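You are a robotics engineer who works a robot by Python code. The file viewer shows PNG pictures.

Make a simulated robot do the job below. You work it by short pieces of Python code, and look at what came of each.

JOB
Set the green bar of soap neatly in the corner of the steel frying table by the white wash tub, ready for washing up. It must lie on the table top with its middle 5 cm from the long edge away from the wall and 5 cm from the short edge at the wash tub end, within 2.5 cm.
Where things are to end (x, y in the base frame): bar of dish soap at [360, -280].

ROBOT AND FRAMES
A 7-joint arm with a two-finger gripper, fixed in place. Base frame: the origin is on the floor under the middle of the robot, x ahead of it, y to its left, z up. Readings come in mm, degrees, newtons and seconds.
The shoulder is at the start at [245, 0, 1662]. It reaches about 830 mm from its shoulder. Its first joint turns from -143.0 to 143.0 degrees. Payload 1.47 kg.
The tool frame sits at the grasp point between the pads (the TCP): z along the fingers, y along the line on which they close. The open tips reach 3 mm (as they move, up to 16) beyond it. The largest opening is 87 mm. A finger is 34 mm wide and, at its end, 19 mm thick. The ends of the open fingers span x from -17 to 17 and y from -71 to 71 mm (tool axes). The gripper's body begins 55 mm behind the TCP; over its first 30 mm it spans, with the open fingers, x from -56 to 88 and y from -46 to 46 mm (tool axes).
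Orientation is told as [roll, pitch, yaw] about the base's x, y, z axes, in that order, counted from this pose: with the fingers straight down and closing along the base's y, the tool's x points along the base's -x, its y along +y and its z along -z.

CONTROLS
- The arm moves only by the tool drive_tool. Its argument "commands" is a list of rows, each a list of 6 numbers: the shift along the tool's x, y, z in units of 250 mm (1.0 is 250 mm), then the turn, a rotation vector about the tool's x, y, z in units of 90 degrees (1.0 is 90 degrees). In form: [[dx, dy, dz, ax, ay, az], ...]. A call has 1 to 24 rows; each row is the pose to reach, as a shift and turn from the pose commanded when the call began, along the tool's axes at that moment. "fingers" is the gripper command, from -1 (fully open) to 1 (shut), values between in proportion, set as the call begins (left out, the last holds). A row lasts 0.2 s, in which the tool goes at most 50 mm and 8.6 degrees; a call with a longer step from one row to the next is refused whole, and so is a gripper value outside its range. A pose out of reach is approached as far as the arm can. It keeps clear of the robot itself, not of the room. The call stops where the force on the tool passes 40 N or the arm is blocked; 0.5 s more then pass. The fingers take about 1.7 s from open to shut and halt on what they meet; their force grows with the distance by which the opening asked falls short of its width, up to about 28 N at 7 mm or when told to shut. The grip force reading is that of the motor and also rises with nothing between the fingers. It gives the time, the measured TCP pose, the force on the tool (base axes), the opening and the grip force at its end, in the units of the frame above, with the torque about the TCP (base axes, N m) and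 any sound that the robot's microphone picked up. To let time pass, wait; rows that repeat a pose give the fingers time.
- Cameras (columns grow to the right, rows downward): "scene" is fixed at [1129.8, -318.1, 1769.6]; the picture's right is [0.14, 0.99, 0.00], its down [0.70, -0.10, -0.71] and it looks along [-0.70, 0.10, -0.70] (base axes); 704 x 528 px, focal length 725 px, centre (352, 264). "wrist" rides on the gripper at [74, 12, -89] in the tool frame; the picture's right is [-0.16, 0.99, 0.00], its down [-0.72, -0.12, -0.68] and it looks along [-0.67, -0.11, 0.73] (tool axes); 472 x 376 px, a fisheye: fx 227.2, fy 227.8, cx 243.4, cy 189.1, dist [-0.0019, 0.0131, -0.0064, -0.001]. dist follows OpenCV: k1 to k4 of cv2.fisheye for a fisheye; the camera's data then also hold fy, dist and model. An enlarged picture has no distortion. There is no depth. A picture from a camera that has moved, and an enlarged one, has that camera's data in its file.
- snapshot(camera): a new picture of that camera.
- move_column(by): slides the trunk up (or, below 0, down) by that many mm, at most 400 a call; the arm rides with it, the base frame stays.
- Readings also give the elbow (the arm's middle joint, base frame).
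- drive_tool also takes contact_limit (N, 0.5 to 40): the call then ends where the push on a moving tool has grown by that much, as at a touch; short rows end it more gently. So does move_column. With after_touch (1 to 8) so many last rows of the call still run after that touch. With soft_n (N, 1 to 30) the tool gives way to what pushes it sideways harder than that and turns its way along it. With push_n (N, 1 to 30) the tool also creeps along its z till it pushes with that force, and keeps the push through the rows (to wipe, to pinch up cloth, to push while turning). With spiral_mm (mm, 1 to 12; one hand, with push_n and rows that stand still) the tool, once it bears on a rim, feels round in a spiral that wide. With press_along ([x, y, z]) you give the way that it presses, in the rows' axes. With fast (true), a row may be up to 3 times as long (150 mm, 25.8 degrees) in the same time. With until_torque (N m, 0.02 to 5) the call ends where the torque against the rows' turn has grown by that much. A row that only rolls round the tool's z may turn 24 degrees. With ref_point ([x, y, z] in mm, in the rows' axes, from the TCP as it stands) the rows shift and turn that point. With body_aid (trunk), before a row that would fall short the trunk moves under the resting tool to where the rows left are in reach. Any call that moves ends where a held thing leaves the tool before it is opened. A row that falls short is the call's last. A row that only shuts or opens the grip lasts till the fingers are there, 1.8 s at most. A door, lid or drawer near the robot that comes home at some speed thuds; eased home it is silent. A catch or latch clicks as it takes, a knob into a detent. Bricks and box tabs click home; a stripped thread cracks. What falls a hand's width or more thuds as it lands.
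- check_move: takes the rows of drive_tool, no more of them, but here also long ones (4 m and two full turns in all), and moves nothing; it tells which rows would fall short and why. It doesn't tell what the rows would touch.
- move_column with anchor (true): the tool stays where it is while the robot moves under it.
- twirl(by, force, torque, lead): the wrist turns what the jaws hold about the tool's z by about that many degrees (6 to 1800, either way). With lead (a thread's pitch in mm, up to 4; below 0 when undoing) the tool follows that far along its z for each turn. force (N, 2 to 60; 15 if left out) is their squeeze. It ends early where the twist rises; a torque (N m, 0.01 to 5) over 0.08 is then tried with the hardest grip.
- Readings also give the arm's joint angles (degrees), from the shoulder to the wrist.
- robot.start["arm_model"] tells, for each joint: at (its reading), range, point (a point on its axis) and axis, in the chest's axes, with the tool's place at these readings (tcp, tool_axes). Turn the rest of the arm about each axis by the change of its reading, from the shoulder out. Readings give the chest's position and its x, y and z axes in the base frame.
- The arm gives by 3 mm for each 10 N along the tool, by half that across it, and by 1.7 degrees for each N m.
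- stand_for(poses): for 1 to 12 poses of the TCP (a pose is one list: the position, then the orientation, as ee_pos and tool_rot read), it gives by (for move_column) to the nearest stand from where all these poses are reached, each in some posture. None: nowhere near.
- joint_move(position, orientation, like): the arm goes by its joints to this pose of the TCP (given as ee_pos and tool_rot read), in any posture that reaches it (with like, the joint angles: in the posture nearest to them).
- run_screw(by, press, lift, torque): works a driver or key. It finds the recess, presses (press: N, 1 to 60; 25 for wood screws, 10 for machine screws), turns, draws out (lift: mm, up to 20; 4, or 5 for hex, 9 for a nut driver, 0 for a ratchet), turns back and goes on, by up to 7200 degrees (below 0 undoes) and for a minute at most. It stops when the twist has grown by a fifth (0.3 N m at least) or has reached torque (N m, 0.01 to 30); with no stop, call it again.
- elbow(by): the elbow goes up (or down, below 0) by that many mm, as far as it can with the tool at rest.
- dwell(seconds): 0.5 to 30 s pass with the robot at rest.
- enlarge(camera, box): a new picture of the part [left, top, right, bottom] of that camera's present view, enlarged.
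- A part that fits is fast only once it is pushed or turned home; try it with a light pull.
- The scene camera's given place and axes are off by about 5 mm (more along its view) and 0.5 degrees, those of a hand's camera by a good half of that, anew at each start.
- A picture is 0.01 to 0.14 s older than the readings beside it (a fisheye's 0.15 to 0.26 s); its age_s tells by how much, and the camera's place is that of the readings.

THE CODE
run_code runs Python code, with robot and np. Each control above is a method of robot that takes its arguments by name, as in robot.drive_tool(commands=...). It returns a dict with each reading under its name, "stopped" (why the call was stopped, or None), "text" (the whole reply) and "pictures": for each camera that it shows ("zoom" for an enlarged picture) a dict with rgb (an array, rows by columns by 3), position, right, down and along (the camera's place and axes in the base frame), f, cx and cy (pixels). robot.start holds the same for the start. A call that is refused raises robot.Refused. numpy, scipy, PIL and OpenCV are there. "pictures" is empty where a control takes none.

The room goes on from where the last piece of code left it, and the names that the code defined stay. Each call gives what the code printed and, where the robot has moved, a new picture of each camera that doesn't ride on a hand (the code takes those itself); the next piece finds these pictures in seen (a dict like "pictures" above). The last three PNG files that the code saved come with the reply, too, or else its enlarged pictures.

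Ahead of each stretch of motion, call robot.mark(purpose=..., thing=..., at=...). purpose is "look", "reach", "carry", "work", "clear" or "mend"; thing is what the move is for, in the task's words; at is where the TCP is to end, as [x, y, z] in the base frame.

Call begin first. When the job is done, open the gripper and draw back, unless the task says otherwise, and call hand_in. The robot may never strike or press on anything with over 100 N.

Request:
begin()

```text
The code runs in /workdir/runs/start0.
clock: 0.0
ee_pos: [431.6, -16.8, 1112.5]
tool_rot: [0.0, 0.0, -0.1]
wrist_force: [0.2, 0.3, 0.1]
torque: [0.02, -0.03, -0.01]
finger_gap: 86.9
gripper_force: 0.0
joint angles: [-2.0, -5.6, -18.2, 36.1, -39.9, -39.1, -31.0]
elbow: [295.1, 66.3, 1298.2]
trunk travel left (down, up): [-952.0, 288.0]
chest position: [0.4, 0.3, 1578.2]
chest axes: [[1.0, 0.0004, 0.0], [-0.0004, 1.0, 0.0], [0.0, 0.0, 1.0]]
at 0 s; pictures: scene
```

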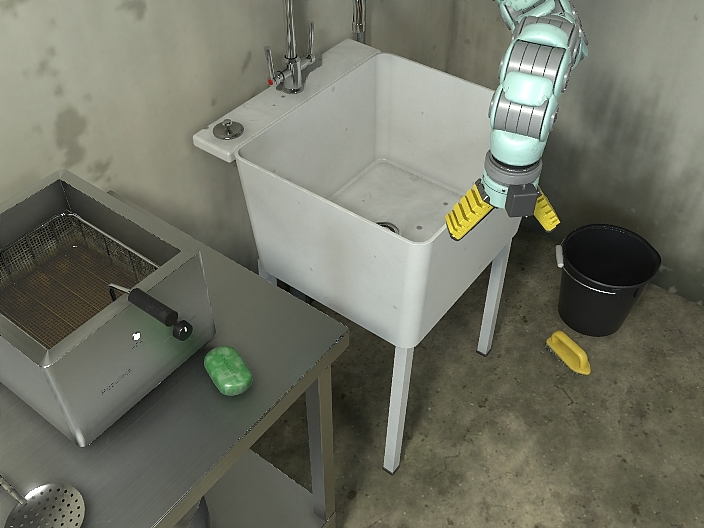

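```python
from PIL import Image
import cv2
print({k:v for k,v in robot.start.items() if k not in('pictures',)})
s=robot.snapshot(camera='scene'); P=s['pictures']['scene']
print({k:v for k,v in P.items() if k!='rgb'})
w=robot.snapshot(camera='wrist'); W=w['pictures']['wrist']
print({k:v for k,v in W.items() if k!='rgb'})
Image.fromarray(W['rgb']).resize((944,752),Image.LANCZOS).save('w.png')
z=robot.enlarge(camera='scene',box=[170,290,370,440]); Z=z['pictures']['zoom']
print({k:v for k,v in Z.items() if k!='rgb'},Z['rgb'].shape)
Image.fromarray(Z['rgb']).save('z.png')
```

```text
{'stopped': None, 'text': 'clock: 0.0\nee_pos: [431.6, -16.8, 1112.5]\ntool_rot: [0.0, 0.0, -0.1]\nwrist_force: [0.2, 0.3, 0.1]\ntorque: [0.02, -0.03, -0.01]\nfinger_gap: 86.9\ngripper_force: 0.0\njoint angles: [-2.0, -5.6, -18.2, 36.1, -39.9, -39.1, -31.0]\nelbow: [295.1, 66.3, 1298.2]\ntrunk travel left (down, up): [-952.0, 288.0]\nchest position: [0.4, 0.3, 1578.2]\nchest axes: [[1.0, 0.0004, 0.0], [-0.0004, 1.0, 0.0], [0.0, 0.0, 1.0]]', 'clock': 0.0, 'ee_pos': [431.6, -16.8, 1112.5], 'tool_rot': [0.0, 0.0, -0.1], 'wrist_force': [0.2, 0.3, 0.1], 'torque': [0.02, -0.03, -0.01], 'finger_gap': 86.9, 'gripper_force': 0.0, 'joint angles': [-2.0, -5.6, -18.2, 36.1, -39.9, -39.1, -31.0], 'elbow': [295.1, 66.3, 1298.2], 'trunk travel left (down, up)': [-952.0, 288.0], 'chest position': [0.4, 0.3, 1578.2], 'chest axes': [[1.0, 0.0004, 0.0], [-0.0004, 1.0, 0.0], [0.0, 0.0, 1.0]], 'arm_model': {'at': [-2.03, -5.58, -18.24, 36.14, -39.87, -39.14, -31.04], 'range': [[-141.0, 141.0], [-24.0, 37.0], [-36.0, 36.0], [-17.0, 37.0], [-164.0, 164.0], [-39.0, 39.0], [-172.0, 172.0]], 'point': [[245.0, 0.0, 85.0], [231.3, -0.5, -92.8], [204.4, 13.3, -180.5], [295.1, 66.7, -279.2], [330.8, 45.2, -257.6], [432.3, -15.8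, -281.4], [432.3, -15.8, -341.4]], 'axis': [[0.0, 0.0, -1.0], [0.1065, -2.9981, 0.0], [-1.9139, -0.068, 0.5764], [-0.5707, -3.2389, -2.2768], [0.7608, -0.4575, 0.4602], [-1.546, -2.571, -0.0001], [-0.0001, 0.0001, -1.0]], 'slides': [False, False, False, False, False, False, False], 'tcp': [432.3, -15.8, -463.8], 'tool_axes': [[-1.0, -0.0004, 0.0001], [-0.0004, 1.0, 0.0001], [-0.0001, 0.0001, -1.0]]}}
{'position': array([1129.8, -318.1, 1769.6]), 'right': array([0.1389, 0.9903, 0.    ]), 'down': array([ 0.6982, -0.0979, -0.7092]), 'along': array([-0.7023,  0.0985, -0.705 ]), 'f': 725.3, 'cx': 352.0, 'cy': 264.0, 'age_s': 0.07}
{'position': array([ 357.7,   -4.3, 1201. ]), 'right': array([ 1.581e-01,  9.875e-01, -4.000e-04]), 'down': array([ 0.7237, -0.1155,  0.6804]), 'along': array([ 0.6718, -0.1079, -0.7328]), 'f': 227.2, 'cx': 243.4, 'cy': 189.1, 'fy': 227.8, 'dist': array([-0.0019,  0.0131, -0.0064, -0.001 ]), 'model': 'fisheye', 'age_s': 0.22}
{'position': array([1129.8, -318.1, 1769.6]), 'right': array([0.1389, 0.9903, 0.    ]), 'down': array([ 0.6982, -0.0979, -0.7092]), 'along': array([-0.7023,  0.0985, -0.705 ]), 'f': 2553.2, 'cx': 640.6, 'cy': -91.5, 'age_s': 0.07} (528, 704, 3)
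at 0 s; pictures: w.png, z.png
```

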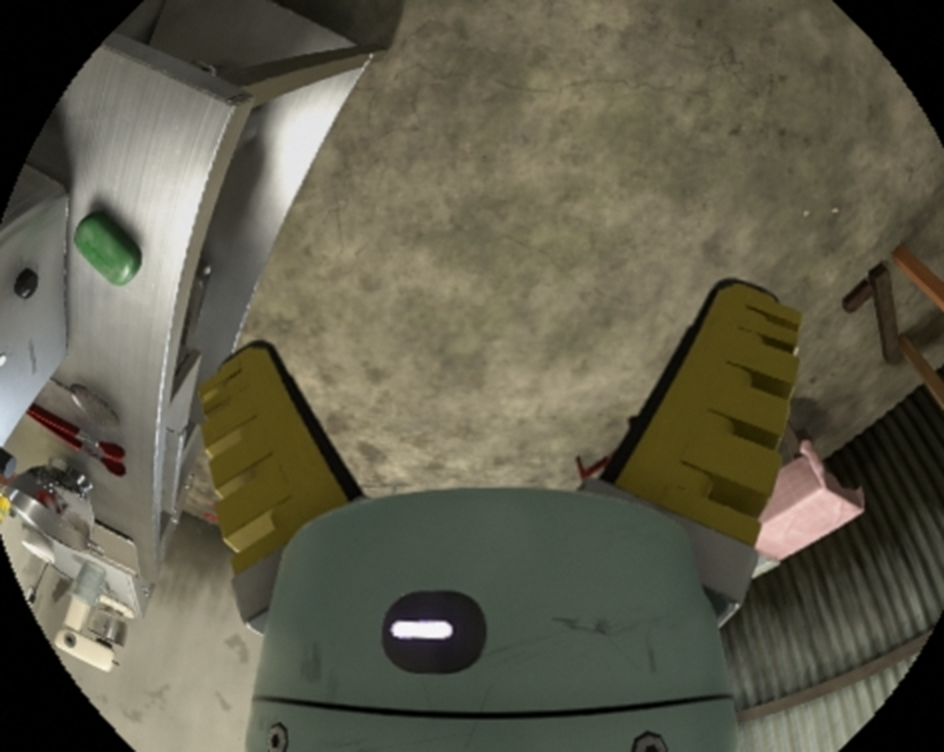

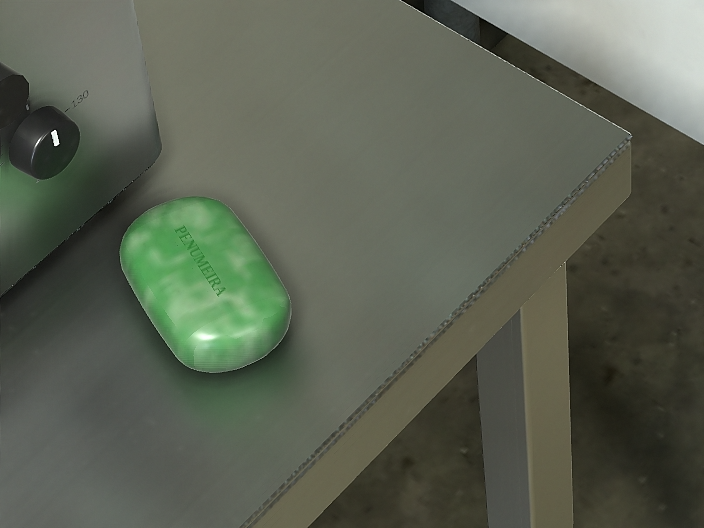

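```python
def ray(C,u,v):
    x=(u-C['cx'])/C['f']; y=(v-C['cy'])/C.get('fy',C['f'])
    if C.get('model')=='fisheye':
        td=np.hypot(x,y); t=td; k=C['dist']
        for _ in range(30):
            t=td/(1+k[0]*t**2+k[1]*t**4+k[2]*t**6+k[3]*t**8)
        d=np.array([x/td*np.sin(t),y/td*np.sin(t),np.cos(t)])
    else: d=np.array([x,y,1.])
    d=d[0]*np.array(C['right'])+d[1]*np.array(C['down'])+d[2]*np.array(C['along'])
    return np.array(C['position'],float),d/np.linalg.norm(d)
def onz(C,u,v,z):
    o,d=ray(C,u,v); return o+d*(z-o[2])/d[2]
def tri(*rs):
    A=sum(np.eye(3)-np.outer(d,d) for o,d in rs); b=sum((np.eye(3)-np.outer(d,d))@o for o,d in rs)
    p=np.linalg.solve(A,b); return p,[np.linalg.norm(np.cross(p-o,d)) for o,d in rs]
def proj(C,p):
    q=np.array(p,float)-C['position']; x,y,z=q@C['right'],q@C['down'],q@C['along']
    if C.get('model')=='fisheye':
        r=np.hypot(x,y); t=np.arctan2(r,z);k=C['dist']; td=t*(1+k[0]*t**2+k[1]*t**4+k[2]*t**6+k[3]*t**8)
        return np.stack([C['cx']+C['f']*td*x/r,C['cy']+C['fy']*td*y/r],-1)
    return np.stack([C['cx']+C['f']*x/z,C['cy']+C.get('fy',C['f'])*y/z],-1)
np.set_printoptions(precision=2,suppress=True)
print(tri(ray(Z,631,134),ray(W,123.5,47.5)))
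print(tri(ray(Z,205,283),ray(W,53.5,124)))
WZ=robot.enlarge(camera='wrist',box=[15,10,155,160])['pictures']['zoom']
print({k:v for k,v in WZ.items() if k!='rgb'},WZ['rgb'].shape)
Image.fromarray(WZ['rgb']).save('wz.png')
Z2=robot.enlarge(camera='scene',box=[0,160,370,528])['pictures']['zoom']
Image.fromarray(Z2['rgb']).save('z2.png')
```

```text
(array([ 349.05, -209.26,  829.46]), [np.float64(4.972115101386069), np.float64(4.972115101386022)])
(array([ 428.38, -413.36,  859.18]), [np.float64(0.3020387725466598), np.float64(0.30203877254665445)])
{'position': array([ 357.7,   -4.3, 1201. ]), 'right': array([ 0.16,  0.99, -0.  ]), 'down': array([ 0.72, -0.12,  0.68]), 'along': array([ 0.67, -0.11, -0.73]), 'f': 234.9, 'cx': 503.6, 'cy': 503.6, 'age_s': 0.22} (472, 472, 3)
at 0 s; pictures: wz.png, z2.png
```

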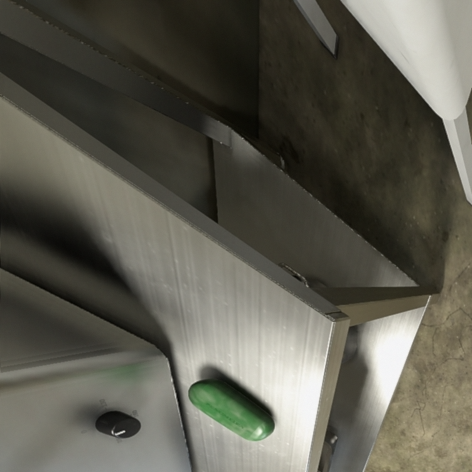

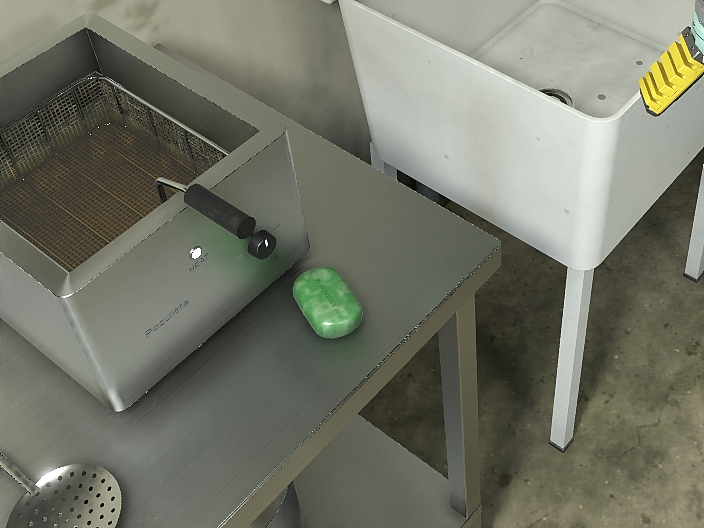

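```python
c,e=tri(ray(Z,631,134),ray(WZ,334,321)); print(c,e)
for zt in (840,850,860):
    print(zt,'corner',onz(Z,631,134,zt),onz(WZ,334,321,zt))
    print('  short',onz(Z,403,0,zt),onz(Z2,160,45,zt),onz(WZ,0,96,zt))
    print('  long',onz(Z,243,527,zt),onz(Z2,220,527,zt),onz(WZ,309,471,zt))
    print('  fryer',onz(Z,161,152,zt),onz(Z2,117,411,zt),onz(WZ,169,357,zt),onz(WZ,189,471,zt))
print('knob',tri(ray(Z,52,146),ray(WZ,118,428)))
print('soap',tri(ray(Z,205,283),ray(WZ,231,410)))
Z3=robot.enlarge(camera='scene',box=[188,336,272,402])['pictures']['zoom']
Image.fromarray(Z3['rgb']).save('z3.png')
WZ2=robot.enlarge(camera='wrist',box=[30,98,78,150])['pictures']['zoom']
Image.fromarray(WZ2['rgb']).save('wz2.png')
WZ3=robot.enlarge(camera='wrist',box=[100,30,140,70])['pictures']['zoom']
Image.fromarray(WZ3['rgb']).save('wz3.png')
```

```text
[ 355.74 -213.38  841.8 ] [np.float64(0.9479507614770311), np.float64(0.9479507614769137)]
840 corner [ 353.37 -213.8   840.  ] [ 356.29 -213.53  840.  ]
  short [ 251.38 -314.49  840.  ] [ -69.98 -640.66  840.  ] [ 183.5  -386.44  840.  ]
  long [ 541.6  -402.31  840.  ] [ 659.55 -519.23  840.  ] [ 549.96 -401.56  840.  ]
  fryer [ 333.55 -434.63  840.  ] [ 521.11 -628.88  840.  ] [ 356.12 -454.42  840.  ] [ 514.74 -621.95  840.  ]
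850 corner [ 361.72 -214.92  850.  ] [ 356.33 -207.73  850.  ]
  short [ 260.83 -314.53  850.  ] [ -57.07 -637.19  850.  ] [ 188.32 -375.85  850.  ]
  long [ 547.92 -401.41  850.  ] [ 664.61 -517.07  850.  ] [ 544.64 -390.56  850.  ]
  fryer [ 342.11 -433.38  850.  ] [ 527.66 -625.54  850.  ] [ 356.16 -441.95  850.  ] [ 510.39 -604.84  850.  ]
860 corner [ 370.07 -216.04  860.  ] [ 356.37 -201.94  860.  ]
  short [ 270.28 -314.57  860.  ] [ -44.16 -633.72  860.  ] [ 193.15 -365.27  860.  ]
  long [ 554.25 -400.5   860.  ] [ 669.66 -514.9   860.  ] [ 539.31 -379.55  860.  ]
  fryer [ 350.68 -432.13  860.  ] [ 534.2  -622.19  860.  ] [ 356.21 -429.48  860.  ] [ 506.04 -587.73  860.  ]
knob (array([ 407.61, -468.27,  939.24]), [np.float64(1.0452701668434867), np.float64(1.045270166843529)])
soap (array([ 426.54, -414.37,  859.  ]), [np.float64(1.3198070333168368), np.float64(1.3198070333169032)])
at 0 s; pictures: z3.png, wz2.png, wz3.png
```

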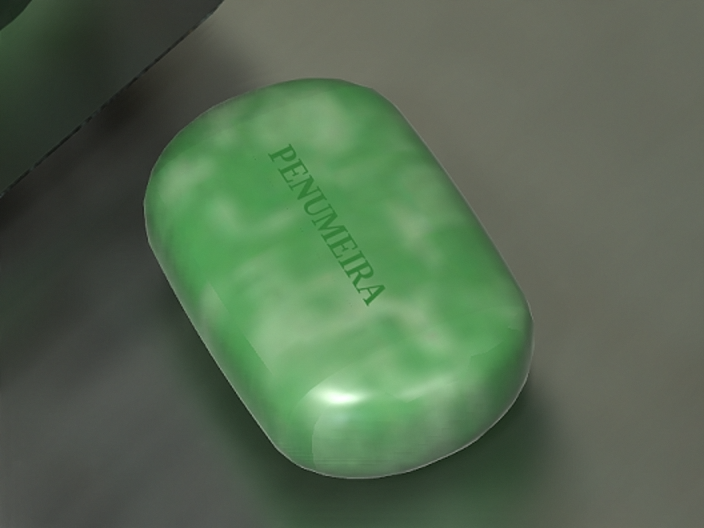

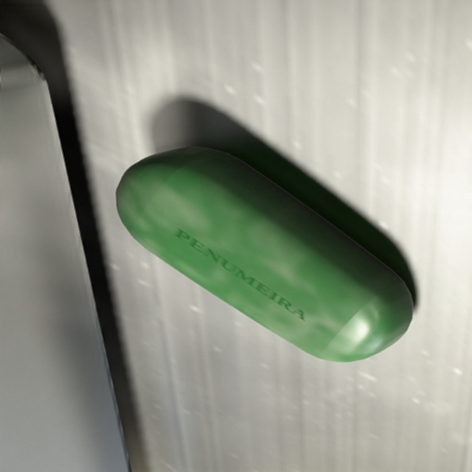

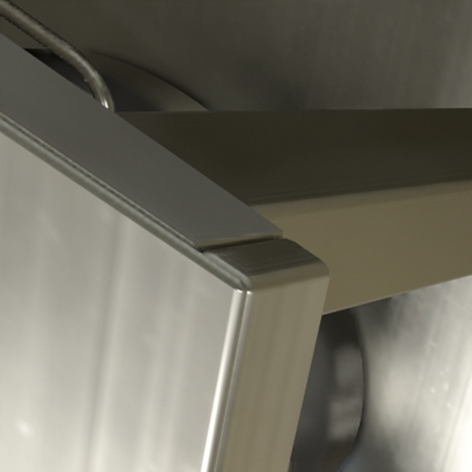

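```python
a=tri(ray(Z3,281,154),ray(WZ2,181,236));b=tri(ray(Z3,374,298),ray(WZ2,301,316));print(a,b)
d=b[0]-a[0];print('heading',np.degrees(np.arctan2(d[1],d[0])),(a[0]+b[0])/2)
print('corner',tri(ray(Z,631,134),ray(WZ3,245,286)))
def sil(C):
    im=C['rgb'].astype(int); m=((im[...,1]-im[...,0]>12)&(im[...,1]>1.25*im[...,0])).astype(np.uint8)
    return m
o1=np.array([(144,205),(150,170),(175,132),(215,103),(265,85),(315,77),(350,81),(378,91),(400,115),(460,200),(520,290),(534,330),(530,375),(510,412),(470,445),(420,468),(360,479),(320,475),(285,457),(262,425),(205,340),(150,245)],float)
o2=np.array([(116,198),(122,175),(140,158),(165,150),(195,146),(230,153),(300,198),(380,255),(405,282),(413,310),(405,335),(380,354),(345,362),(315,357),(280,338),(210,294),(145,250),(123,225)],float)
from scipy.optimize import least_squares
from scipy.spatial import ConvexHull
def soap_pts(p):
    x,y,zc,h,A,B,Cc,e1,e2=p
    u=np.linspace(-np.pi/2,np.pi/2,41)[:,None];v=np.linspace(-np.pi,np.pi,121)[None,:]
    sp=lambda t,e:np.sign(t)*np.abs(t)**e
    X=A*sp(np.cos(u),e1)*sp(np.cos(v),e2);Y=B*sp(np.cos(u),e1)*sp(np.sin(v),e2);Zz=Cc*sp(np.sin(u),e1)+0*v
    c,s=np.cos(h),np.sin(h)
    return np.stack([x+c*X-s*Y,y+s*X+c*Y,zc+Zz],-1).reshape(-1,3)
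def res(p,views):
    pts=soap_pts(p);r=[]
    for C,o in views:
        q=proj(C,pts);H=ConvexHull(q).equations
        dist=np.abs((p[:3]-C['position'])@C['along'])
        r+=list((o@H[:,:2].T+H[:,2]).max(1)*dist/C['f'])
    return np.array(r)
f=least_squares(res,[427,-414,859,0.4,48,32,16,0.6,0.5],args=([(Z3,o1),(WZ2,o2)],),x_scale=[1,1,1,.02,1,1,1,.05,.05])
print(f.x,np.degrees(f.x[3]),np.std(f.fun))
WZ4=robot.enlarge(camera='wrist',box=[0,150,70,260])['pictures']['zoom']
Image.fromarray(WZ4['rgb']).save('wz4.png')
Z4=robot.enlarge(camera='scene',box=[90,240,270,400])['pictures']['zoom']
Image.fromarray(Z4['rgb']).save('z4.png')
```

```text
(array([ 410.47, -421.87,  875.42]), [np.float64(0.6289482703097794), np.float64(0.6289482703097783)]) (array([ 447.14, -404.96,  875.19]), [np.float64(0.3759419158000607), np.float64(0.3759419158001573)])
heading 24.746096637638423 [ 428.81 -413.42  875.31]
corner (array([ 355.74, -213.34,  841.75]), [np.float64(0.9926603656411421), np.float64(0.9926603656409886)])
[ 428.58 -413.14  858.85    0.47   44.22   27.79   19.23    0.62    0.61] 26.99630320130625 0.8472907553512685
at 0 s; pictures: wz4.png, z4.png
```

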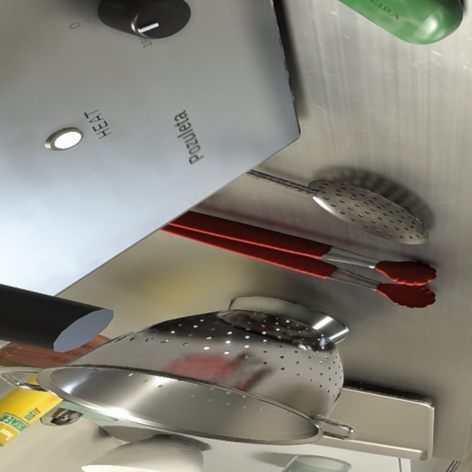

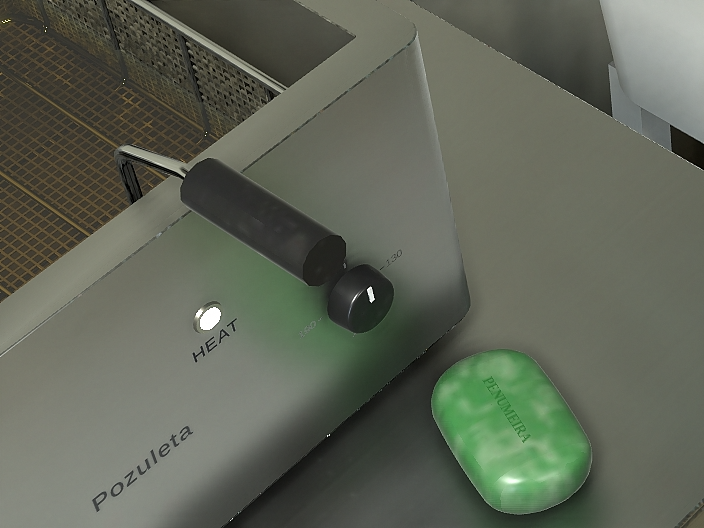

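```python
he=tri(ray(Z4,325,260),ray(WZ4,84,330));print('handle end',he)
print('lamp',tri(ray(Z4,210,317),ray(WZ4,66,139)))
print('knob mark',tri(ray(Z4,371,295),ray(WZ4,148,27)))
print('P',tri(ray(Z4,100,497),ray(WZ4,196,157)),'a',tri(ray(Z4,187,436),ray(WZ4,181,115)))
# fryer front plane
L=tri(ray(Z4,187,436),ray(WZ4,181,115))[0]; n=np.array([1,1,0])/2**.5
def onpl(C,u,v,p0,n):
    o,d=ray(C,u,v);return o+d*((p0-o)@n)/(d@n)
print('top right',onpl(Z4,414,32,L,n),'top left',onpl(Z2,66,296,L,n),'bottom r',onpl(Z4,468,316,L,n))
t=np.array([1,-1,0])/2**.5
print('handle start',onpl(Z4,198,180,he[0],t),onpl(Z4,122,152,he[0],t))
print('tub corner',tri(ray(Z2,605,120),ray(W,472,0)) if 0 else '')
for z_ in (850,900,950): print(z_,onz(Z2,600,122,z_),onz(P,236,155,z_))
print('tub leg',onz(P,391,472,0),onz(P,483,354,0))
```

```text
handle end (array([ 508.83, -458.52, 1079.91]), [np.float64(0.7881371910701599), np.float64(0.788137191070197)])
lamp (array([ 450.11, -524.44,  986.55]), [np.float64(0.8465197240663238), np.float64(0.8465197240661018)])
knob mark (array([ 410.48, -465.12,  944.93]), [np.float64(0.4229898403110287), np.float64(0.4229898403110268)])
P (array([ 500.23, -576.11,  936.26]), [np.float64(1.6777324719336977), np.float64(1.6777324719336606)]) a (array([ 469.04, -544.11,  933.37]), [np.float64(0.12549028015282263), np.float64(0.1254902801528238)])
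top right [ 355.93 -431.   1052.2 ] top left [ 539.72 -614.79 1052.45] bottom r [ 357.79 -432.86  862.1 ]
handle start [ 457.09 -510.26 1077.98] [ 420.64 -546.7  1061.2 ]
tub corner 
850 [181.53 -61.62 850.  ] [-144.82 -387.51  850.  ]
900 [233.08 -75.56 900.  ] [ -75.51 -383.74  900.  ]
950 [284.64 -89.51 950.  ] [  -6.21 -379.96  950.  ]
tub leg [166.28 -77.17   0.  ] [-188.08  273.73    0.  ]
at 0 s; pictures: none, as the robot has not moved
```

```python
Z5=robot.enlarge(camera='scene',box=[380,0,680,260])['pictures']['zoom']
Image.fromarray(Z5['rgb']).save('z5.png')
print({k:v for k,v in Z5.items() if k!='rgb'})
for dz in (0,55,85,122,182,250): print(dz,proj(Z5,[431.6,-16.8,1112.5+dz]))
print('cam',proj(Z5,W['position']))
```

```text
{'position': array([1129.8, -318.1, 1769.6]), 'right': array([0.14, 0.99, 0.  ]), 'down': array([ 0.7 , -0.1 , -0.71]), 'along': array([-0.7,  0.1, -0.7]), 'f': 1473.0, 'cx': -9.5, 'cy': 536.1, 'age_s': 0.07}
0 [292.2  459.75]
55 [304.59 395.79]
85 [311.78 358.63]
122 [321.12 310.39]
182 [337.48 225.92]
250 [358.09 119.47]
cam [298.27 284.23]
at 0 s; pictures: z5.png
```

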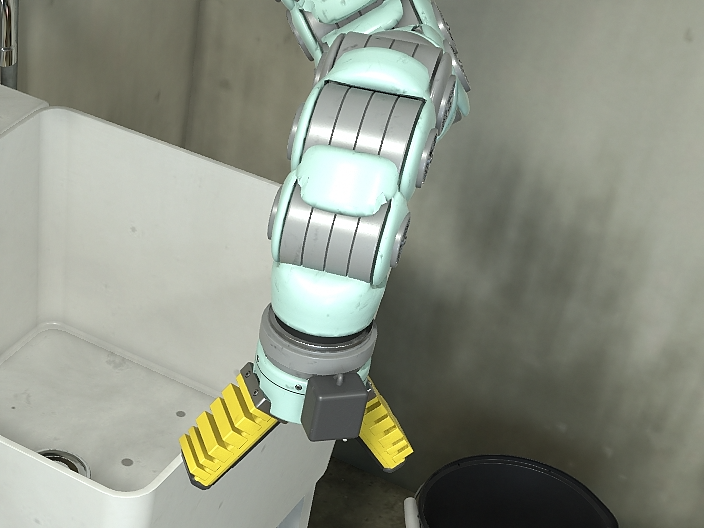

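```python
from scipy.spatial.transform import Rotation as Rot, Slerp
R0=np.diag([-1.,1,-1])
def Rof(rpy): return Rot.from_euler('xyz',rpy,degrees=True).as_matrix()@R0
def rpyof(R): return Rot.from_matrix(R@R0).as_euler('xyz',degrees=True)
p0=np.array(robot.start['ee_pos']);Rs=Rof(robot.start['tool_rot'])
for uv in [(360,497),(272,347),(245,345),(200,385),(603,478),(716,286),(740,280),(800,312)]:
    q=onpl(W,uv[0]/2,uv[1]/2,p0+Rs[:,0]*17,Rs[:,0]); print(uv,Rs.T@(q-p0))
for uv in [(278,422),(208,488),(192,484),(180,442),(388,471),(412,452),(360,437)]:
    q=onpl(Z5,*uv,p0-Rs[:,0]*17,Rs[:,0]); print('s',uv,Rs.T@(q-p0))
for uv in [(308,441),(358,438),(366,403),(313,403)]:
    q=onpl(Z5,*uv,p0-Rs[:,0]*56,Rs[:,0]); print('box',uv,Rs.T@(q-p0))
for th in (25,30,35):
    g=[0,th,26]; print(Rof(g)[:,2])
    G=np.array([428.6,-413.3,864]); pre=G-Rof(g)[:,2]*90
    poses=[list(pre)+g,list(G)+g,[440,-390,910]+g,[357,-282,900,0,th,45],[357,-282,864,0,th,45],[385,-254,960,0,th,45]]
    print(th,robot.stand_for(poses=[[float(x) for x in p] for p in poses])['text'])
```

```text
(360, 497) [ 17.   -17.17 -50.8 ]
(272, 347) [ 17.   -51.53  -5.68]
(245, 345) [ 17.   -61.88  -2.51]
(200, 385) [ 17.   -70.46 -16.56]
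(603, 478) [ 17.    20.79 -51.05]
(716, 286) [17.   57.44 -4.  ]
(740, 280) [17.   64.88 -2.2 ]
(800, 312) [ 17.    74.17 -16.65]
s (278, 422) [-17.   -21.62 -49.85]
s (208, 488) [-17.   -61.54   2.21]
s (192, 484) [-17.   -72.78  -2.79]
s (180, 442) [-17.   -84.3  -40.56]
s (388, 471) [-17.    61.04   2.44]
s (412, 452) [-17.    74.42 -12.79]
s (360, 437) [-17.    35.76 -30.44]
box (308, 441) [-56.   -16.29 -66.99]
box (358, 438) [-56.    15.4  -65.62]
box (366, 403) [-56.    15.31 -93.28]
box (313, 403) [-56.   -17.95 -97.06]
[-0.38 -0.19 -0.91]
25 by: -400.0
[-0.45 -0.22 -0.87]
30 by: -400.0
[-0.52 -0.25 -0.82]
35 by: -400.0
at 0 s; pictures: scene
```

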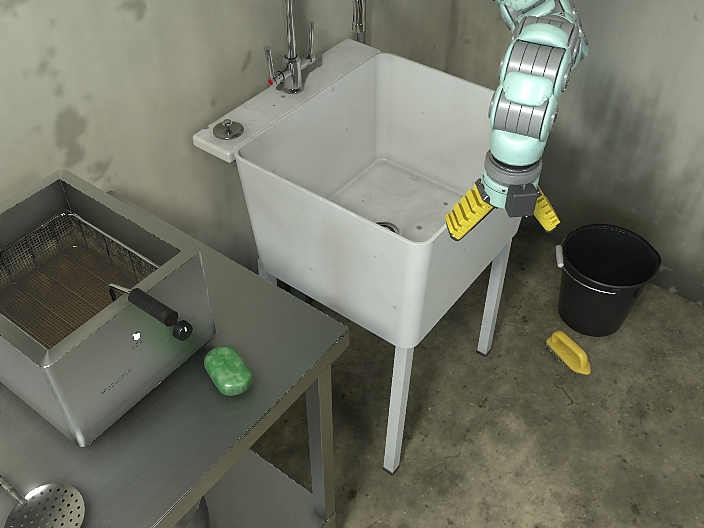

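```python
am=robot.start['arm_model']; rng=np.array(am['range'])
def rx(a): c,s=np.cos(a),np.sin(a);return np.array([[1,0,0],[0,c,-s],[0,s,c]])
def ry(a): c,s=np.cos(a),np.sin(a);return np.array([[c,0,s],[0,1,0],[-s,0,c]])
def rz(a): c,s=np.cos(a),np.sin(a);return np.array([[c,-s,0],[s,c,0],[0,0,1]])
def fk(q,cz):
    q=np.radians(q);p=np.array([245.,0,cz+85]);R=rz(-q[0]);pts=[p.copy()]
    def go(l):
        nonlocal p;p=p-R[:,2]*l;pts.append(p.copy())
    go(85)
    for i in range(3): R=R@ry(-q[1]);go(47)
    for i in range(2): R=R@rx(-q[2]);go(47)
    for i in range(4): R=R@ry(-q[3]);go(47)
    R=R@rz(-q[4]);go(48)
    for i in range(3): R=R@ry(-q[5]);go(47 if i<2 else 60)
    R=R@rz(-q[6]);go(122.4)
    return p,R@R0,np.array(pts)
p,R,pts=fk(am['at'],0);print(p,R,pts)
def ik(pos,R,cz,q0):
    def r(q):
        p,Rq,_=fk(q,cz);return np.r_[p-pos,200*Rot.from_matrix(Rq@R.T).as_rotvec(),0.003*(q-q0)]
    s=least_squares(r,np.clip(q0,rng[:,0]+.01,rng[:,1]-.01),bounds=(rng[:,0],rng[:,1]),max_nfev=60)
    return s.x,np.linalg.norm(s.fun[:6])
H0=he[0]
for th in (20,25,30,35):
  for dz in (-350,-400,-450):
    g=[0,th,26];G=np.array([428.6,-413.3,864])
    q,e=ik(G,Rof(g),1578+dz,np.array([55,10,0,15,20,-35,-70.]))
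    pts=fk(q,1578+dz)[2]
    print(th,dz,q,round(e,1),'handle',np.linalg.norm(pts-H0,axis=1).min().round(), 'minz',pts[:-3,2].min().round())
```

```text
[ 432.29  -15.69 -464.05] [[-1. -0. -0.]
 [-0.  1.  0.]
 [ 0.  0. -1.]] [[ 245.      0.     85.  ]
 [ 245.      0.      0.  ]
 [ 240.43   -0.16  -46.78]
 [ 231.34   -0.48  -92.89]
 [ 217.81   -0.96 -137.9 ]
 [ 204.44   13.28 -180.64]
 [ 192.57   40.82 -216.83]
 [ 209.52   64.   -254.04]
 [ 248.75   73.91 -277.95]
 [ 295.18   66.72 -279.36]
 [ 330.93   45.2  -257.73]
 [ 367.44   23.23 -235.63]
 [ 406.87   -0.49 -245.19]
 [ 432.3   -15.76 -281.65]
 [ 432.29  -15.74 -341.65]
 [ 432.29  -15.69 -464.05]]
20 -350 [ 43.19  18.26   9.05  13.59 -10.35 -37.4  -88.1 ] 0.0 handle 88.0 minz 1045.0
20 -400 [ 28.18  19.81  20.57  12.84  -0.49 -39.   -91.29] 0.0 handle 88.0 minz 1025.0
20 -450 [ 18.13  23.23  26.74  10.37  -4.15 -39.   -97.51] 0.0 handle 88.0 minz 1010.0
25 -350 [ 38.42  18.71  10.42  12.15 -14.15 -36.48 -86.7 ] 0.0 handle 94.0 minz 1048.0
25 -400 [ 29.33  19.8   17.59  12.91  -8.88 -39.   -90.75] 0.0 handle 94.0 minz 1021.0
25 -450 [ 18.39  22.9   24.75  10.59 -10.07 -39.   -96.44] 0.0 handle 94.0 minz 1005.0
30 -350 [ 37.49  19.21   9.08  10.9  -20.82 -35.75 -84.87] 0.0 handle 103.0 minz 1049.0
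30 -400 [ 32.32  19.81  13.29  12.94 -18.64 -39.   -90.19] 0.0 handle 103.0 minz 1016.0
30 -450 [ 19.33  22.61  22.3   10.75 -16.46 -39.   -95.38] 0.0 handle 103.0 minz 1000.0
35 -350 [ 34.83  20.07   9.12   8.84 -25.88 -34.56 -82.11] 0.0 handle 114.0 minz 1047.0
35 -400 [ 31.32  20.19  11.99  11.73 -25.2  -38.18 -88.83] 0.0 handle 114.0 minz 1016.0
35 -450 [ 21.09  22.36  19.3   10.82 -23.38 -39.   -94.28] 0.0 handle 114.0 minz 995.0
at 0 s; pictures: none, as the robot has not moved
```

```python
th=27; g=[0,th,26]; Rg=Rof(g); G=np.array([430.,-412.6,864]); pre=G-Rg[:,2]*75
def feas(pos,R,dz,qs):
    best=(None,1e9)
    for q0 in qs:
        q,e=ik(pos,R,1578+dz,q0)
        if e<best[1]:best=(q,e)
        if e<1:break
    return best
qs=[np.array(am['at']),np.array([40,19,9,11,-20,-36,-85.]),np.array([0,10,30,25,20,-38,-60.]),np.array([90,10,-30,25,-60,-38,-100.])]
sl=Slerp([0,1],Rot.from_matrix([Rs,Rg]))
items=[('s%.1f'%s_,p0+(pre-p0)*s_,sl(s_).as_matrix()) for s_ in np.arange(0,1.01,.2)]
Rp=Rof([0,th,45]);T=np.array([357,-282,864.])
items+=[('grasp',G,Rg),('lift',G+[8,8,35],Rg),('over',T+[0,0,35],Rp),('place',T,Rp),('back',T-Rp[:,2]*100,Rp)]
dzs=list(range(0,-451,-50));print(dzs)
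for nm,pos,R in items:
    print(nm,pos,[int(feas(pos,R,dz,qs)[1]) for dz in dzs])
```

```text
[0, -50, -100, -150, -200, -250, -300, -350, -400, -450]
s0.0 [ 431.6  -16.8 1112.5] [0, 13, 29, 39, 46, 43, 32, 35, 64, 91]
s0.2 [ 437.4   -92.97 1076.17] [0, 0, 0, 2, 12, 21, 26, 34, 53, 78]
s0.4 [ 443.2  -169.15 1039.83] [0, 0, 0, 0, 0, 14, 27, 40, 56, 74]
s0.6 [ 449.   -245.32 1003.5 ] [0, 0, 0, 0, 0, 3, 23, 40, 56, 69]
s0.8 [ 454.8  -321.5   967.16] [37, 11, 0, 0, 0, 0, 9, 20, 18, 11]
s1.0 [ 460.6  -397.67  930.83] [98, 70, 45, 24, 6, 0, 0, 0, 0, 0]
grasp [ 430.  -412.6  864. ] [138, 105, 75, 49, 26, 7, 0, 0, 0, 0]
lift [ 438.  -404.6  899. ] [113, 83, 55, 31, 11, 0, 0, 0, 0, 0]
over [ 357. -282.  899.] [26, 0, 0, 0, 0, 0, 0, 0, 0, 0]
place [ 357. -282.  864.] [53, 15, 0, 0, 0, 0, 0, 0, 0, 0]
back [ 389.1 -249.9  953.1] [0, 0, 0, 0, 0, 0, 0, 0, 0, 0]
at 0 s; pictures: none, as the robot has not moved
```

```python
for wp in ([465,-300,1010],[470,-320,1010],[475,-320,1020],[480,-330,1030]):
    q=np.array(am['at']);out=[]
    for dz in range(0,-321,-40):
        q,e=feas(np.array(wp,float),Rg,dz,[q]+qs);out.append(int(e))
    print(wp,out,q)
def rows_from(pc,Rc,poses):
    return [[float(x) for x in np.r_[Rc.T@(p-pc)/250,Rot.from_matrix(Rc.T@R).as_rotvec(degrees=True)/90]] for p,R in poses]
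def ease(n):
    u=np.linspace(0,1,n+1)[1:];return 0.5*u+0.5*(3*u**2-2*u**3)
def line(pa,Ra,pb,Rb,n):
    sl=Slerp([0,1],Rot.from_matrix([Ra,Rb]));return [(pa+(pb-pa)*s,sl(min(s,1)).as_matrix()) for s in ease(n)]
WP=np.array([472.,-318,1015])
rows=rows_from(p0,Rs,line(p0,Rs,WP,Rg,11))
print(robot.check_move(commands=rows)['text'])
```

```text
[465, -300, 1010] [16, 0, 0, 0, 0, 0, 1, 16, 22] [-16.16  25.89  36.     5.86 -18.39 -39.   -88.65]
[470, -320, 1010] [25, 7, 0, 0, 0, 0, 2, 9, 10] [-13.8   24.83  36.     6.88 -14.39 -39.   -89.81]
[475, -320, 1020] [23, 5, 0, 0, 0, 0, 3, 7, 8] [-14.46  25.77  36.     6.8  -17.15 -39.   -90.59]
[480, -330, 1030] [24, 7, 0, 0, 0, 0, 0, 0, 0] [-13.77  26.15  36.     7.2  -17.89 -39.   -92.07]
would fall short: row 10, 11 (row 10: the arm can't take that pose from this posture; short by 18.0 mm and 2.0 degrees; the last pose is in reach with the trunk moved by -50.0 mm; with body_aid the robot looks for a place from which the rows are in reach)
at 0 s; pictures: scene
```

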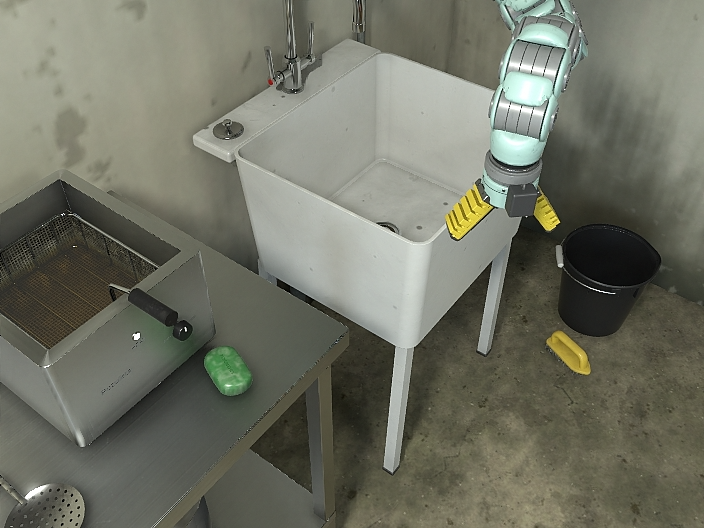

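```python
import itertools
c=[]
for x,y,z_ in itertools.product((465,480,495),(-295,-310,-325),(1030,1050,1070)):
    wp=np.array([x,y,z_],float);c.append((np.linalg.norm(wp-p0)+np.linalg.norm(wp-pre),wp))
c.sort(key=lambda a:a[0])
Rw=Rof([0,17,18])
for Lp,wp in c:
    q=np.array(am['at']);out=[]
    for dz in (0,-100,-200,-250,-290):
        q,e=ik(wp,Rw,1578+dz,q);out.append(int(e))
    print(round(Lp),wp,out,q.round())
```

```text
435 [ 465. -295. 1030.] [0, 0, 0, 21, 38] [  63.   12.  -36.   24.  -96.  -39. -100.]
438 [ 480. -295. 1030.] [1, 0, 0, 24, 41] [ 64.  12. -36.  23. -93. -39. -96.]
439 [ 465. -310. 1030.] [1, 0, 0, 21, 38] [ 68.  13. -36.  23. -92. -39. -98.]
442 [ 480. -310. 1030.] [7, 0, 0, 24, 41] [ 68.  13. -36.  22. -90. -39. -94.]
444 [ 465. -325. 1030.] [8, 0, 0, 21, 39] [ 72.  13. -36.  21. -89. -39. -96.]
444 [ 495. -295. 1030.] [8, 0, 0, 26, 44] [ 65.  13. -36.  22. -90. -39. -92.]
444 [ 465. -295. 1050.] [0, 0, 8, 30, 46] [  60.   13.  -36.   25.  -99.  -39. -103.]
447 [ 480. -325. 1030.] [14, 0, 0, 23, 42] [ 73.  13. -36.  20. -85. -39. -92.]
448 [ 480. -295. 1050.] [0, 0, 10, 33, 49] [ 61.  13. -36.  24. -97. -39. -99.]
448 [ 495. -310. 1030.] [14, 0, 0, 26, 44] [ 70.  13. -36.  20. -86. -39. -90.]
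450 [ 465. -310. 1050.] [0, 0, 7, 30, 46] [  64.   13.  -36.   24.  -96.  -39. -102.]
453 [ 480. -310. 1050.] [0, 0, 10, 15, 15] [-11.  29.  36.   6. -15. -39. -85.]
453 [ 495. -325. 1030.] [20, 0, 0, 5, 7] [ 98.  30. -36.   3. -12. -39. -48.]
453 [ 495. -295. 1050.] [0, 0, 10, 15, 14] [-14.  29.  36.   5. -16. -39. -82.]
456 [ 465. -325. 1050.] [0, 0, 9, 15, 14] [ -8.  28.  36.   6. -14. -39. -88.]
456 [ 465. -295. 1070.] [0, 0, 17, 38, 53] [  57.   14.  -36.   26. -103.  -39. -106.]
458 [ 495. -310. 1050.] [5, 0, 7, 13, 13] [ 97.  37. -36.  -1.   9. -36. -44.]
459 [ 480. -325. 1050.] [5, 0, 6, 13, 13] [ 99.  37. -36.  -1.   9. -36. -47.]
460 [ 480. -295. 1070.] [0, 0, 19, 41, 56] [  58.   14.  -36.   25. -100.  -39. -102.]
463 [ 465. -310. 1070.] [0, 0, 17, 38, 54] [  61.   14.  -36.   25.  -99.  -39. -105.]
465 [ 495. -325. 1050.] [11, 0, 0, 6, 6] [ 98.  33. -36.   3.  -4. -39. -47.]
465 [ 495. -295. 1070.] [0, 0, 22, 44, 60] [ 58.  14. -36.  24. -97. -39. -98.]
466 [ 480. -310. 1070.] [0, 0, 19, 41, 57] [  62.   14.  -36.   24.  -97.  -39. -101.]
470 [ 465. -325. 1070.] [0, 0, 17, 39, 55] [  66.   14.  -36.   23.  -96.  -39. -103.]
471 [ 495. -310. 1070.] [0, 0, 21, 44, 60] [ 63.  14. -36.  23. -94. -39. -97.]
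473 [ 480. -325. 1070.] [0, 0, 18, 42, 58] [ 67.  14. -36.  23. -93. -39. -99.]
478 [ 495. -325. 1070.] [3, 0, 3, 7, 5] [ 99.  35. -36.   2.   3. -39. -46.]
at 0 s; pictures: none, as the robot has not moved
```

```python
WP=p0+(pre-p0)*0.64; Rw=sl(0.7).as_matrix()
q=np.array(am['at'])
for dz in (0,-100,-200,-225):
    q,e=ik(WP,Rw,1578+dz,q);print(dz,q.round(),round(e,1))
rows=rows_from(p0,Rs,line(p0,Rs,WP,Rw,9))
t_=robot.check_move(commands=rows)['text'];print(t_)
if 'would fall short' not in t_:
    robot.mark(purpose='reach',thing='green bar of soap',at=[float(x) for x in G])
    r=robot.drive_tool(commands=rows,fingers=-1);print(r['text'])
    W1=robot.snapshot(camera='wrist')['pictures']['wrist']
    Image.fromarray(W1['rgb']).resize((944,752),Image.LANCZOS).save('w.png')
```

```text
0 [ 36.  12.   2.   7. -13. -25. -52.] 0.0
-100 [ 35.   8.   3.  21. -11. -38. -60.] 0.0
-200 [ 59.   8. -26.  23. -75. -39. -88.] 0.0
-225 [ 62.   9. -31.  23. -84. -39. -91.] 0.0
every row is in reach
clock: 2.3
ee_pos: [449.4, -259.3, 997.2]
tool_rot: [-1.1, 18.9, 18.0]
wrist_force: [0.2, 0.4, 0.5]
torque: [0.03, 0.01, 0.04]
finger_gap: 86.9
gripper_force: 0.0
joint angles: [57.5, 12.5, -9.2, 5.8, -33.3, -24.5, -50.4]
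elbow: [417.5, -147.8, 1291.3]
joints allow a turn about the tool's z of: [220.0, -130.0]
trunk travel left (down, up): [-952.0, 288.0]
chest position: [0.4, 0.3, 1577.7]
chest axes: [[1.0, 0.0, -0.0001], [0.0, 1.0, 0.0001], [0.0001, -0.0001, 1.0]]
at 2 s; pictures: scene, w.png
```

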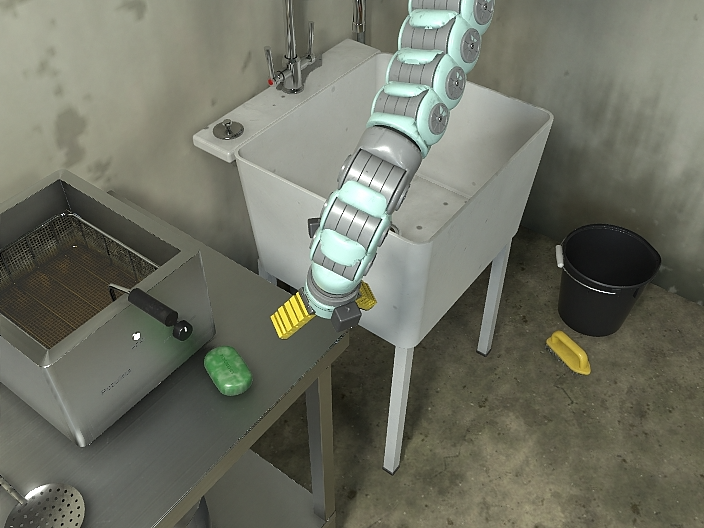

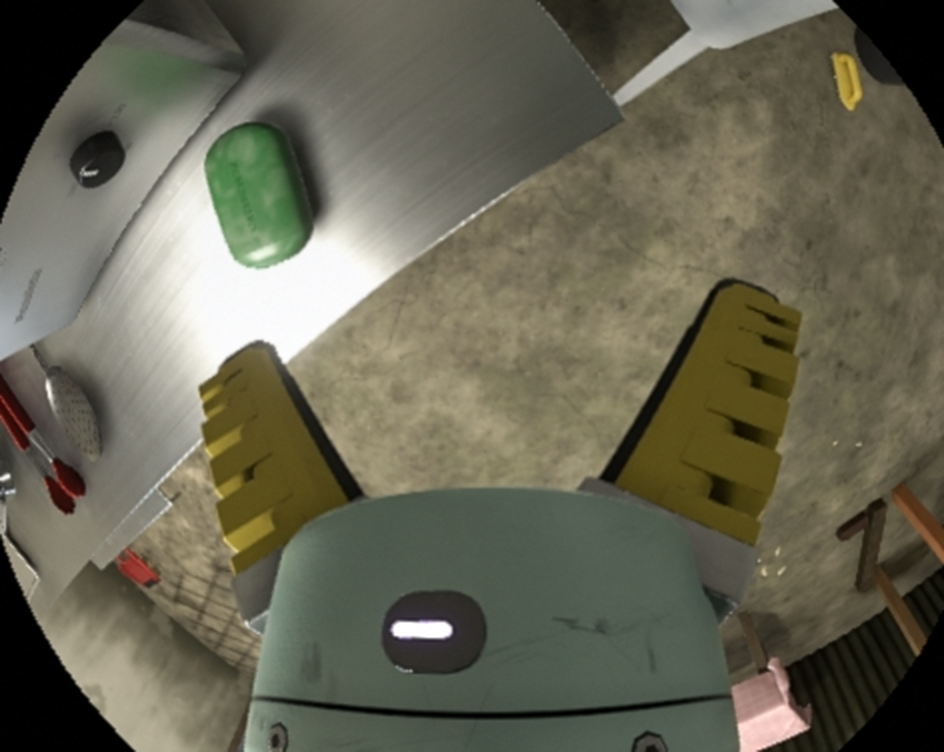

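```python
W1z=robot.enlarge(camera='wrist',box=[85,50,175,145])['pictures']['zoom']
im=W1z['rgb'].copy(); q_=proj(W1z,soap_pts(f.x));h=ConvexHull(q_)
cv2.polylines(im,[q_[h.vertices].round().astype(np.int32)],True,(255,0,0),1)
Image.fromarray(im).resize((944,944),Image.LANCZOS).save('w1z.png')
W1c=robot.enlarge(camera='wrist',box=[250,10,340,100])['pictures']['zoom']
Image.fromarray(W1c['rgb']).save('w1c.png')
print('corner pred',proj(W1c,[355.7,-213.3,841.8]))
Z6=robot.enlarge(camera='scene',box=[240,190,420,350])['pictures']['zoom']
Image.fromarray(Z6['rgb']).save('z6.png');print('cam pred',proj(Z6,W1['position']))
r1=r
r=robot.move_column(by=-225,anchor=True);print(r['text'])
```

```text
corner pred [249.56 298.86]
cam pred [322.56 149.59]
clock: 7.3
ee_pos: [450.3, -258.8, 996.1]
tool_rot: [-1.2, 18.9, 18.1]
wrist_force: [0.3, 0.1, 0.4]
torque: [-0.04, -0.04, 0.0]
finger_gap: 86.9
gripper_force: 0.1
joint angles: [59.7, 9.0, -29.4, 23.3, -81.8, -39.5, -91.3]
elbow: [455.1, -85.3, 1164.1]
trunk travel left (down, up): [-727.0, 513.0]
chest position: [-0.1, 0.4, 1351.6]
chest axes: [[1.0, 0.0, 0.0], [0.0, 1.0, 0.0], [0.0, 0.0, 1.0]]
at 7 s; pictures: scene, w1z.png, w1c.png, z6.png
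```

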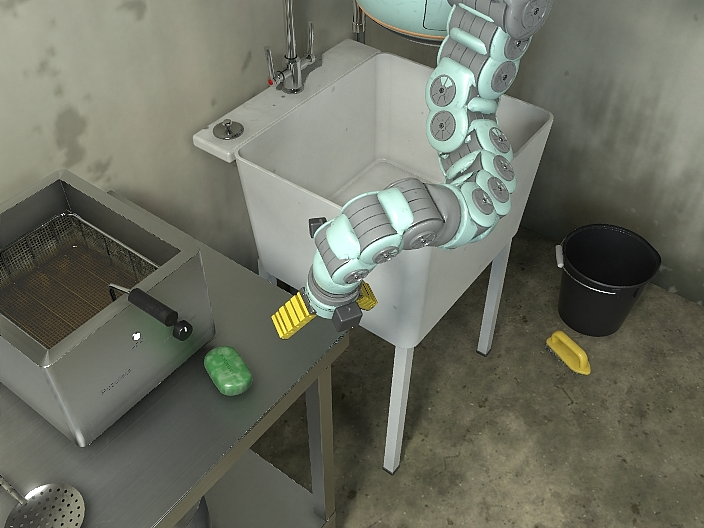

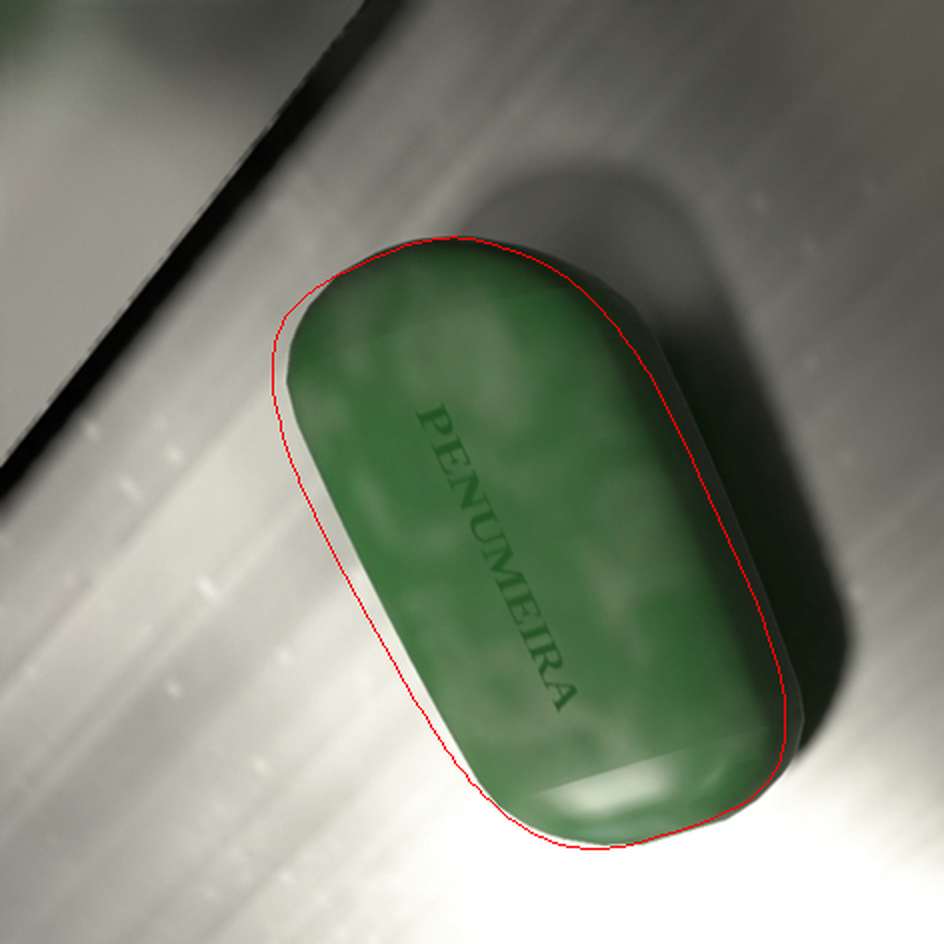

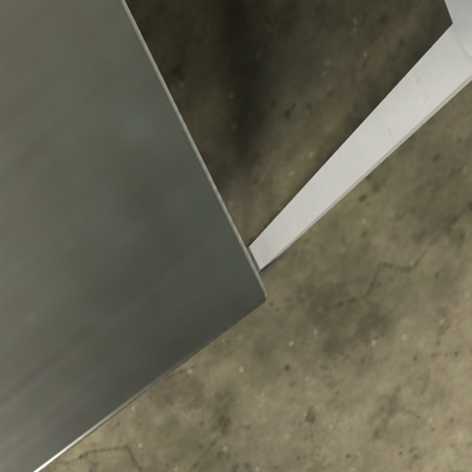

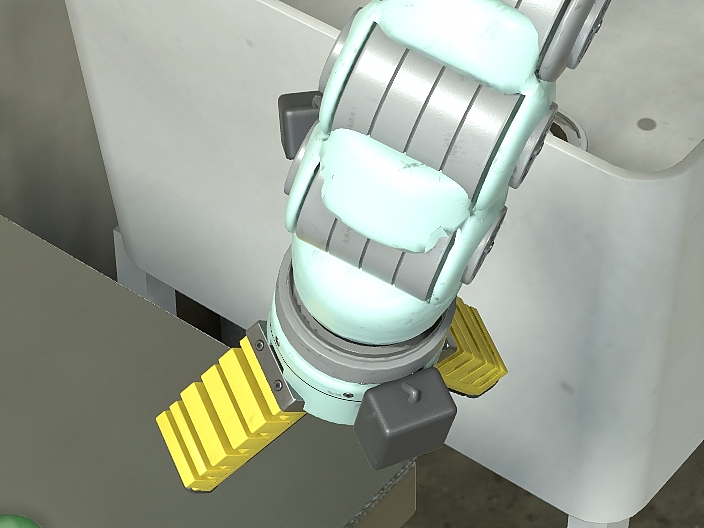

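```python
Z7=robot.enlarge(camera='scene',box=[260,0,470,110])['pictures']['zoom']
Image.fromarray(Z7['rgb']).save('z7.png')
Z8=robot.enlarge(camera='scene',box=[335,0,415,60])['pictures']['zoom']
Image.fromarray(Z8['rgb']).save('z8.png')
for z_ in (860,880,900): print(z_,'tap base',onz(P,293,88,z_),'tub corners',onz(P,418,243,z_),onz(P,553,115,z_),onz(P,236,155,z_),onz(P,383,52,z_))
for z_ in (1000,1050,1100,1150,1200): print(z_,'spout',onz(P,359,32,z_),'trunk edge',onz(P,425,43,z_))
W2=robot.snapshot(camera='wrist')['pictures']['wrist']
Image.fromarray(W2['rgb']).resize((944,752),Image.LANCZOS).save('w.png')
```

```text
860 tap base [-377.4  -246.92  860.  ] tub corners [186.43 -63.68 860.  ] [-183.01  321.12  860.  ] [-130.96 -386.76  860.  ] [-515.83   -8.43  860.  ]
880 tap base [-344.26 -248.49  880.  ] tub corners [207.17 -69.27 880.  ] [-154.15  307.06  880.  ] [-103.23 -385.25  880.  ] [-479.65  -15.24  880.  ]
900 tap base [-311.12 -250.05  900.  ] tub corners [227.92 -74.87 900.  ] [-125.28  293.01  900.  ] [ -75.51 -383.74  900.  ] [-443.47  -22.05  900.  ]
1000 spout [-357.88  -93.77 1000.  ] trunk edge [-288.59   40.8  1000.  ]
1050 spout [-261.23 -108.35 1050.  ] trunk edge [-196.44   17.49 1050.  ]
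1100 spout [-164.58 -122.92 1100.  ] trunk edge [-104.29   -5.83 1100.  ]
1150 spout [ -67.92 -137.5  1150.  ] trunk edge [ -12.13  -29.15 1150.  ]
1200 spout [  28.73 -152.07 1200.  ] trunk edge [  80.02  -52.47 1200.  ]
at 7 s; pictures: z7.png, z8.png, w.png
```

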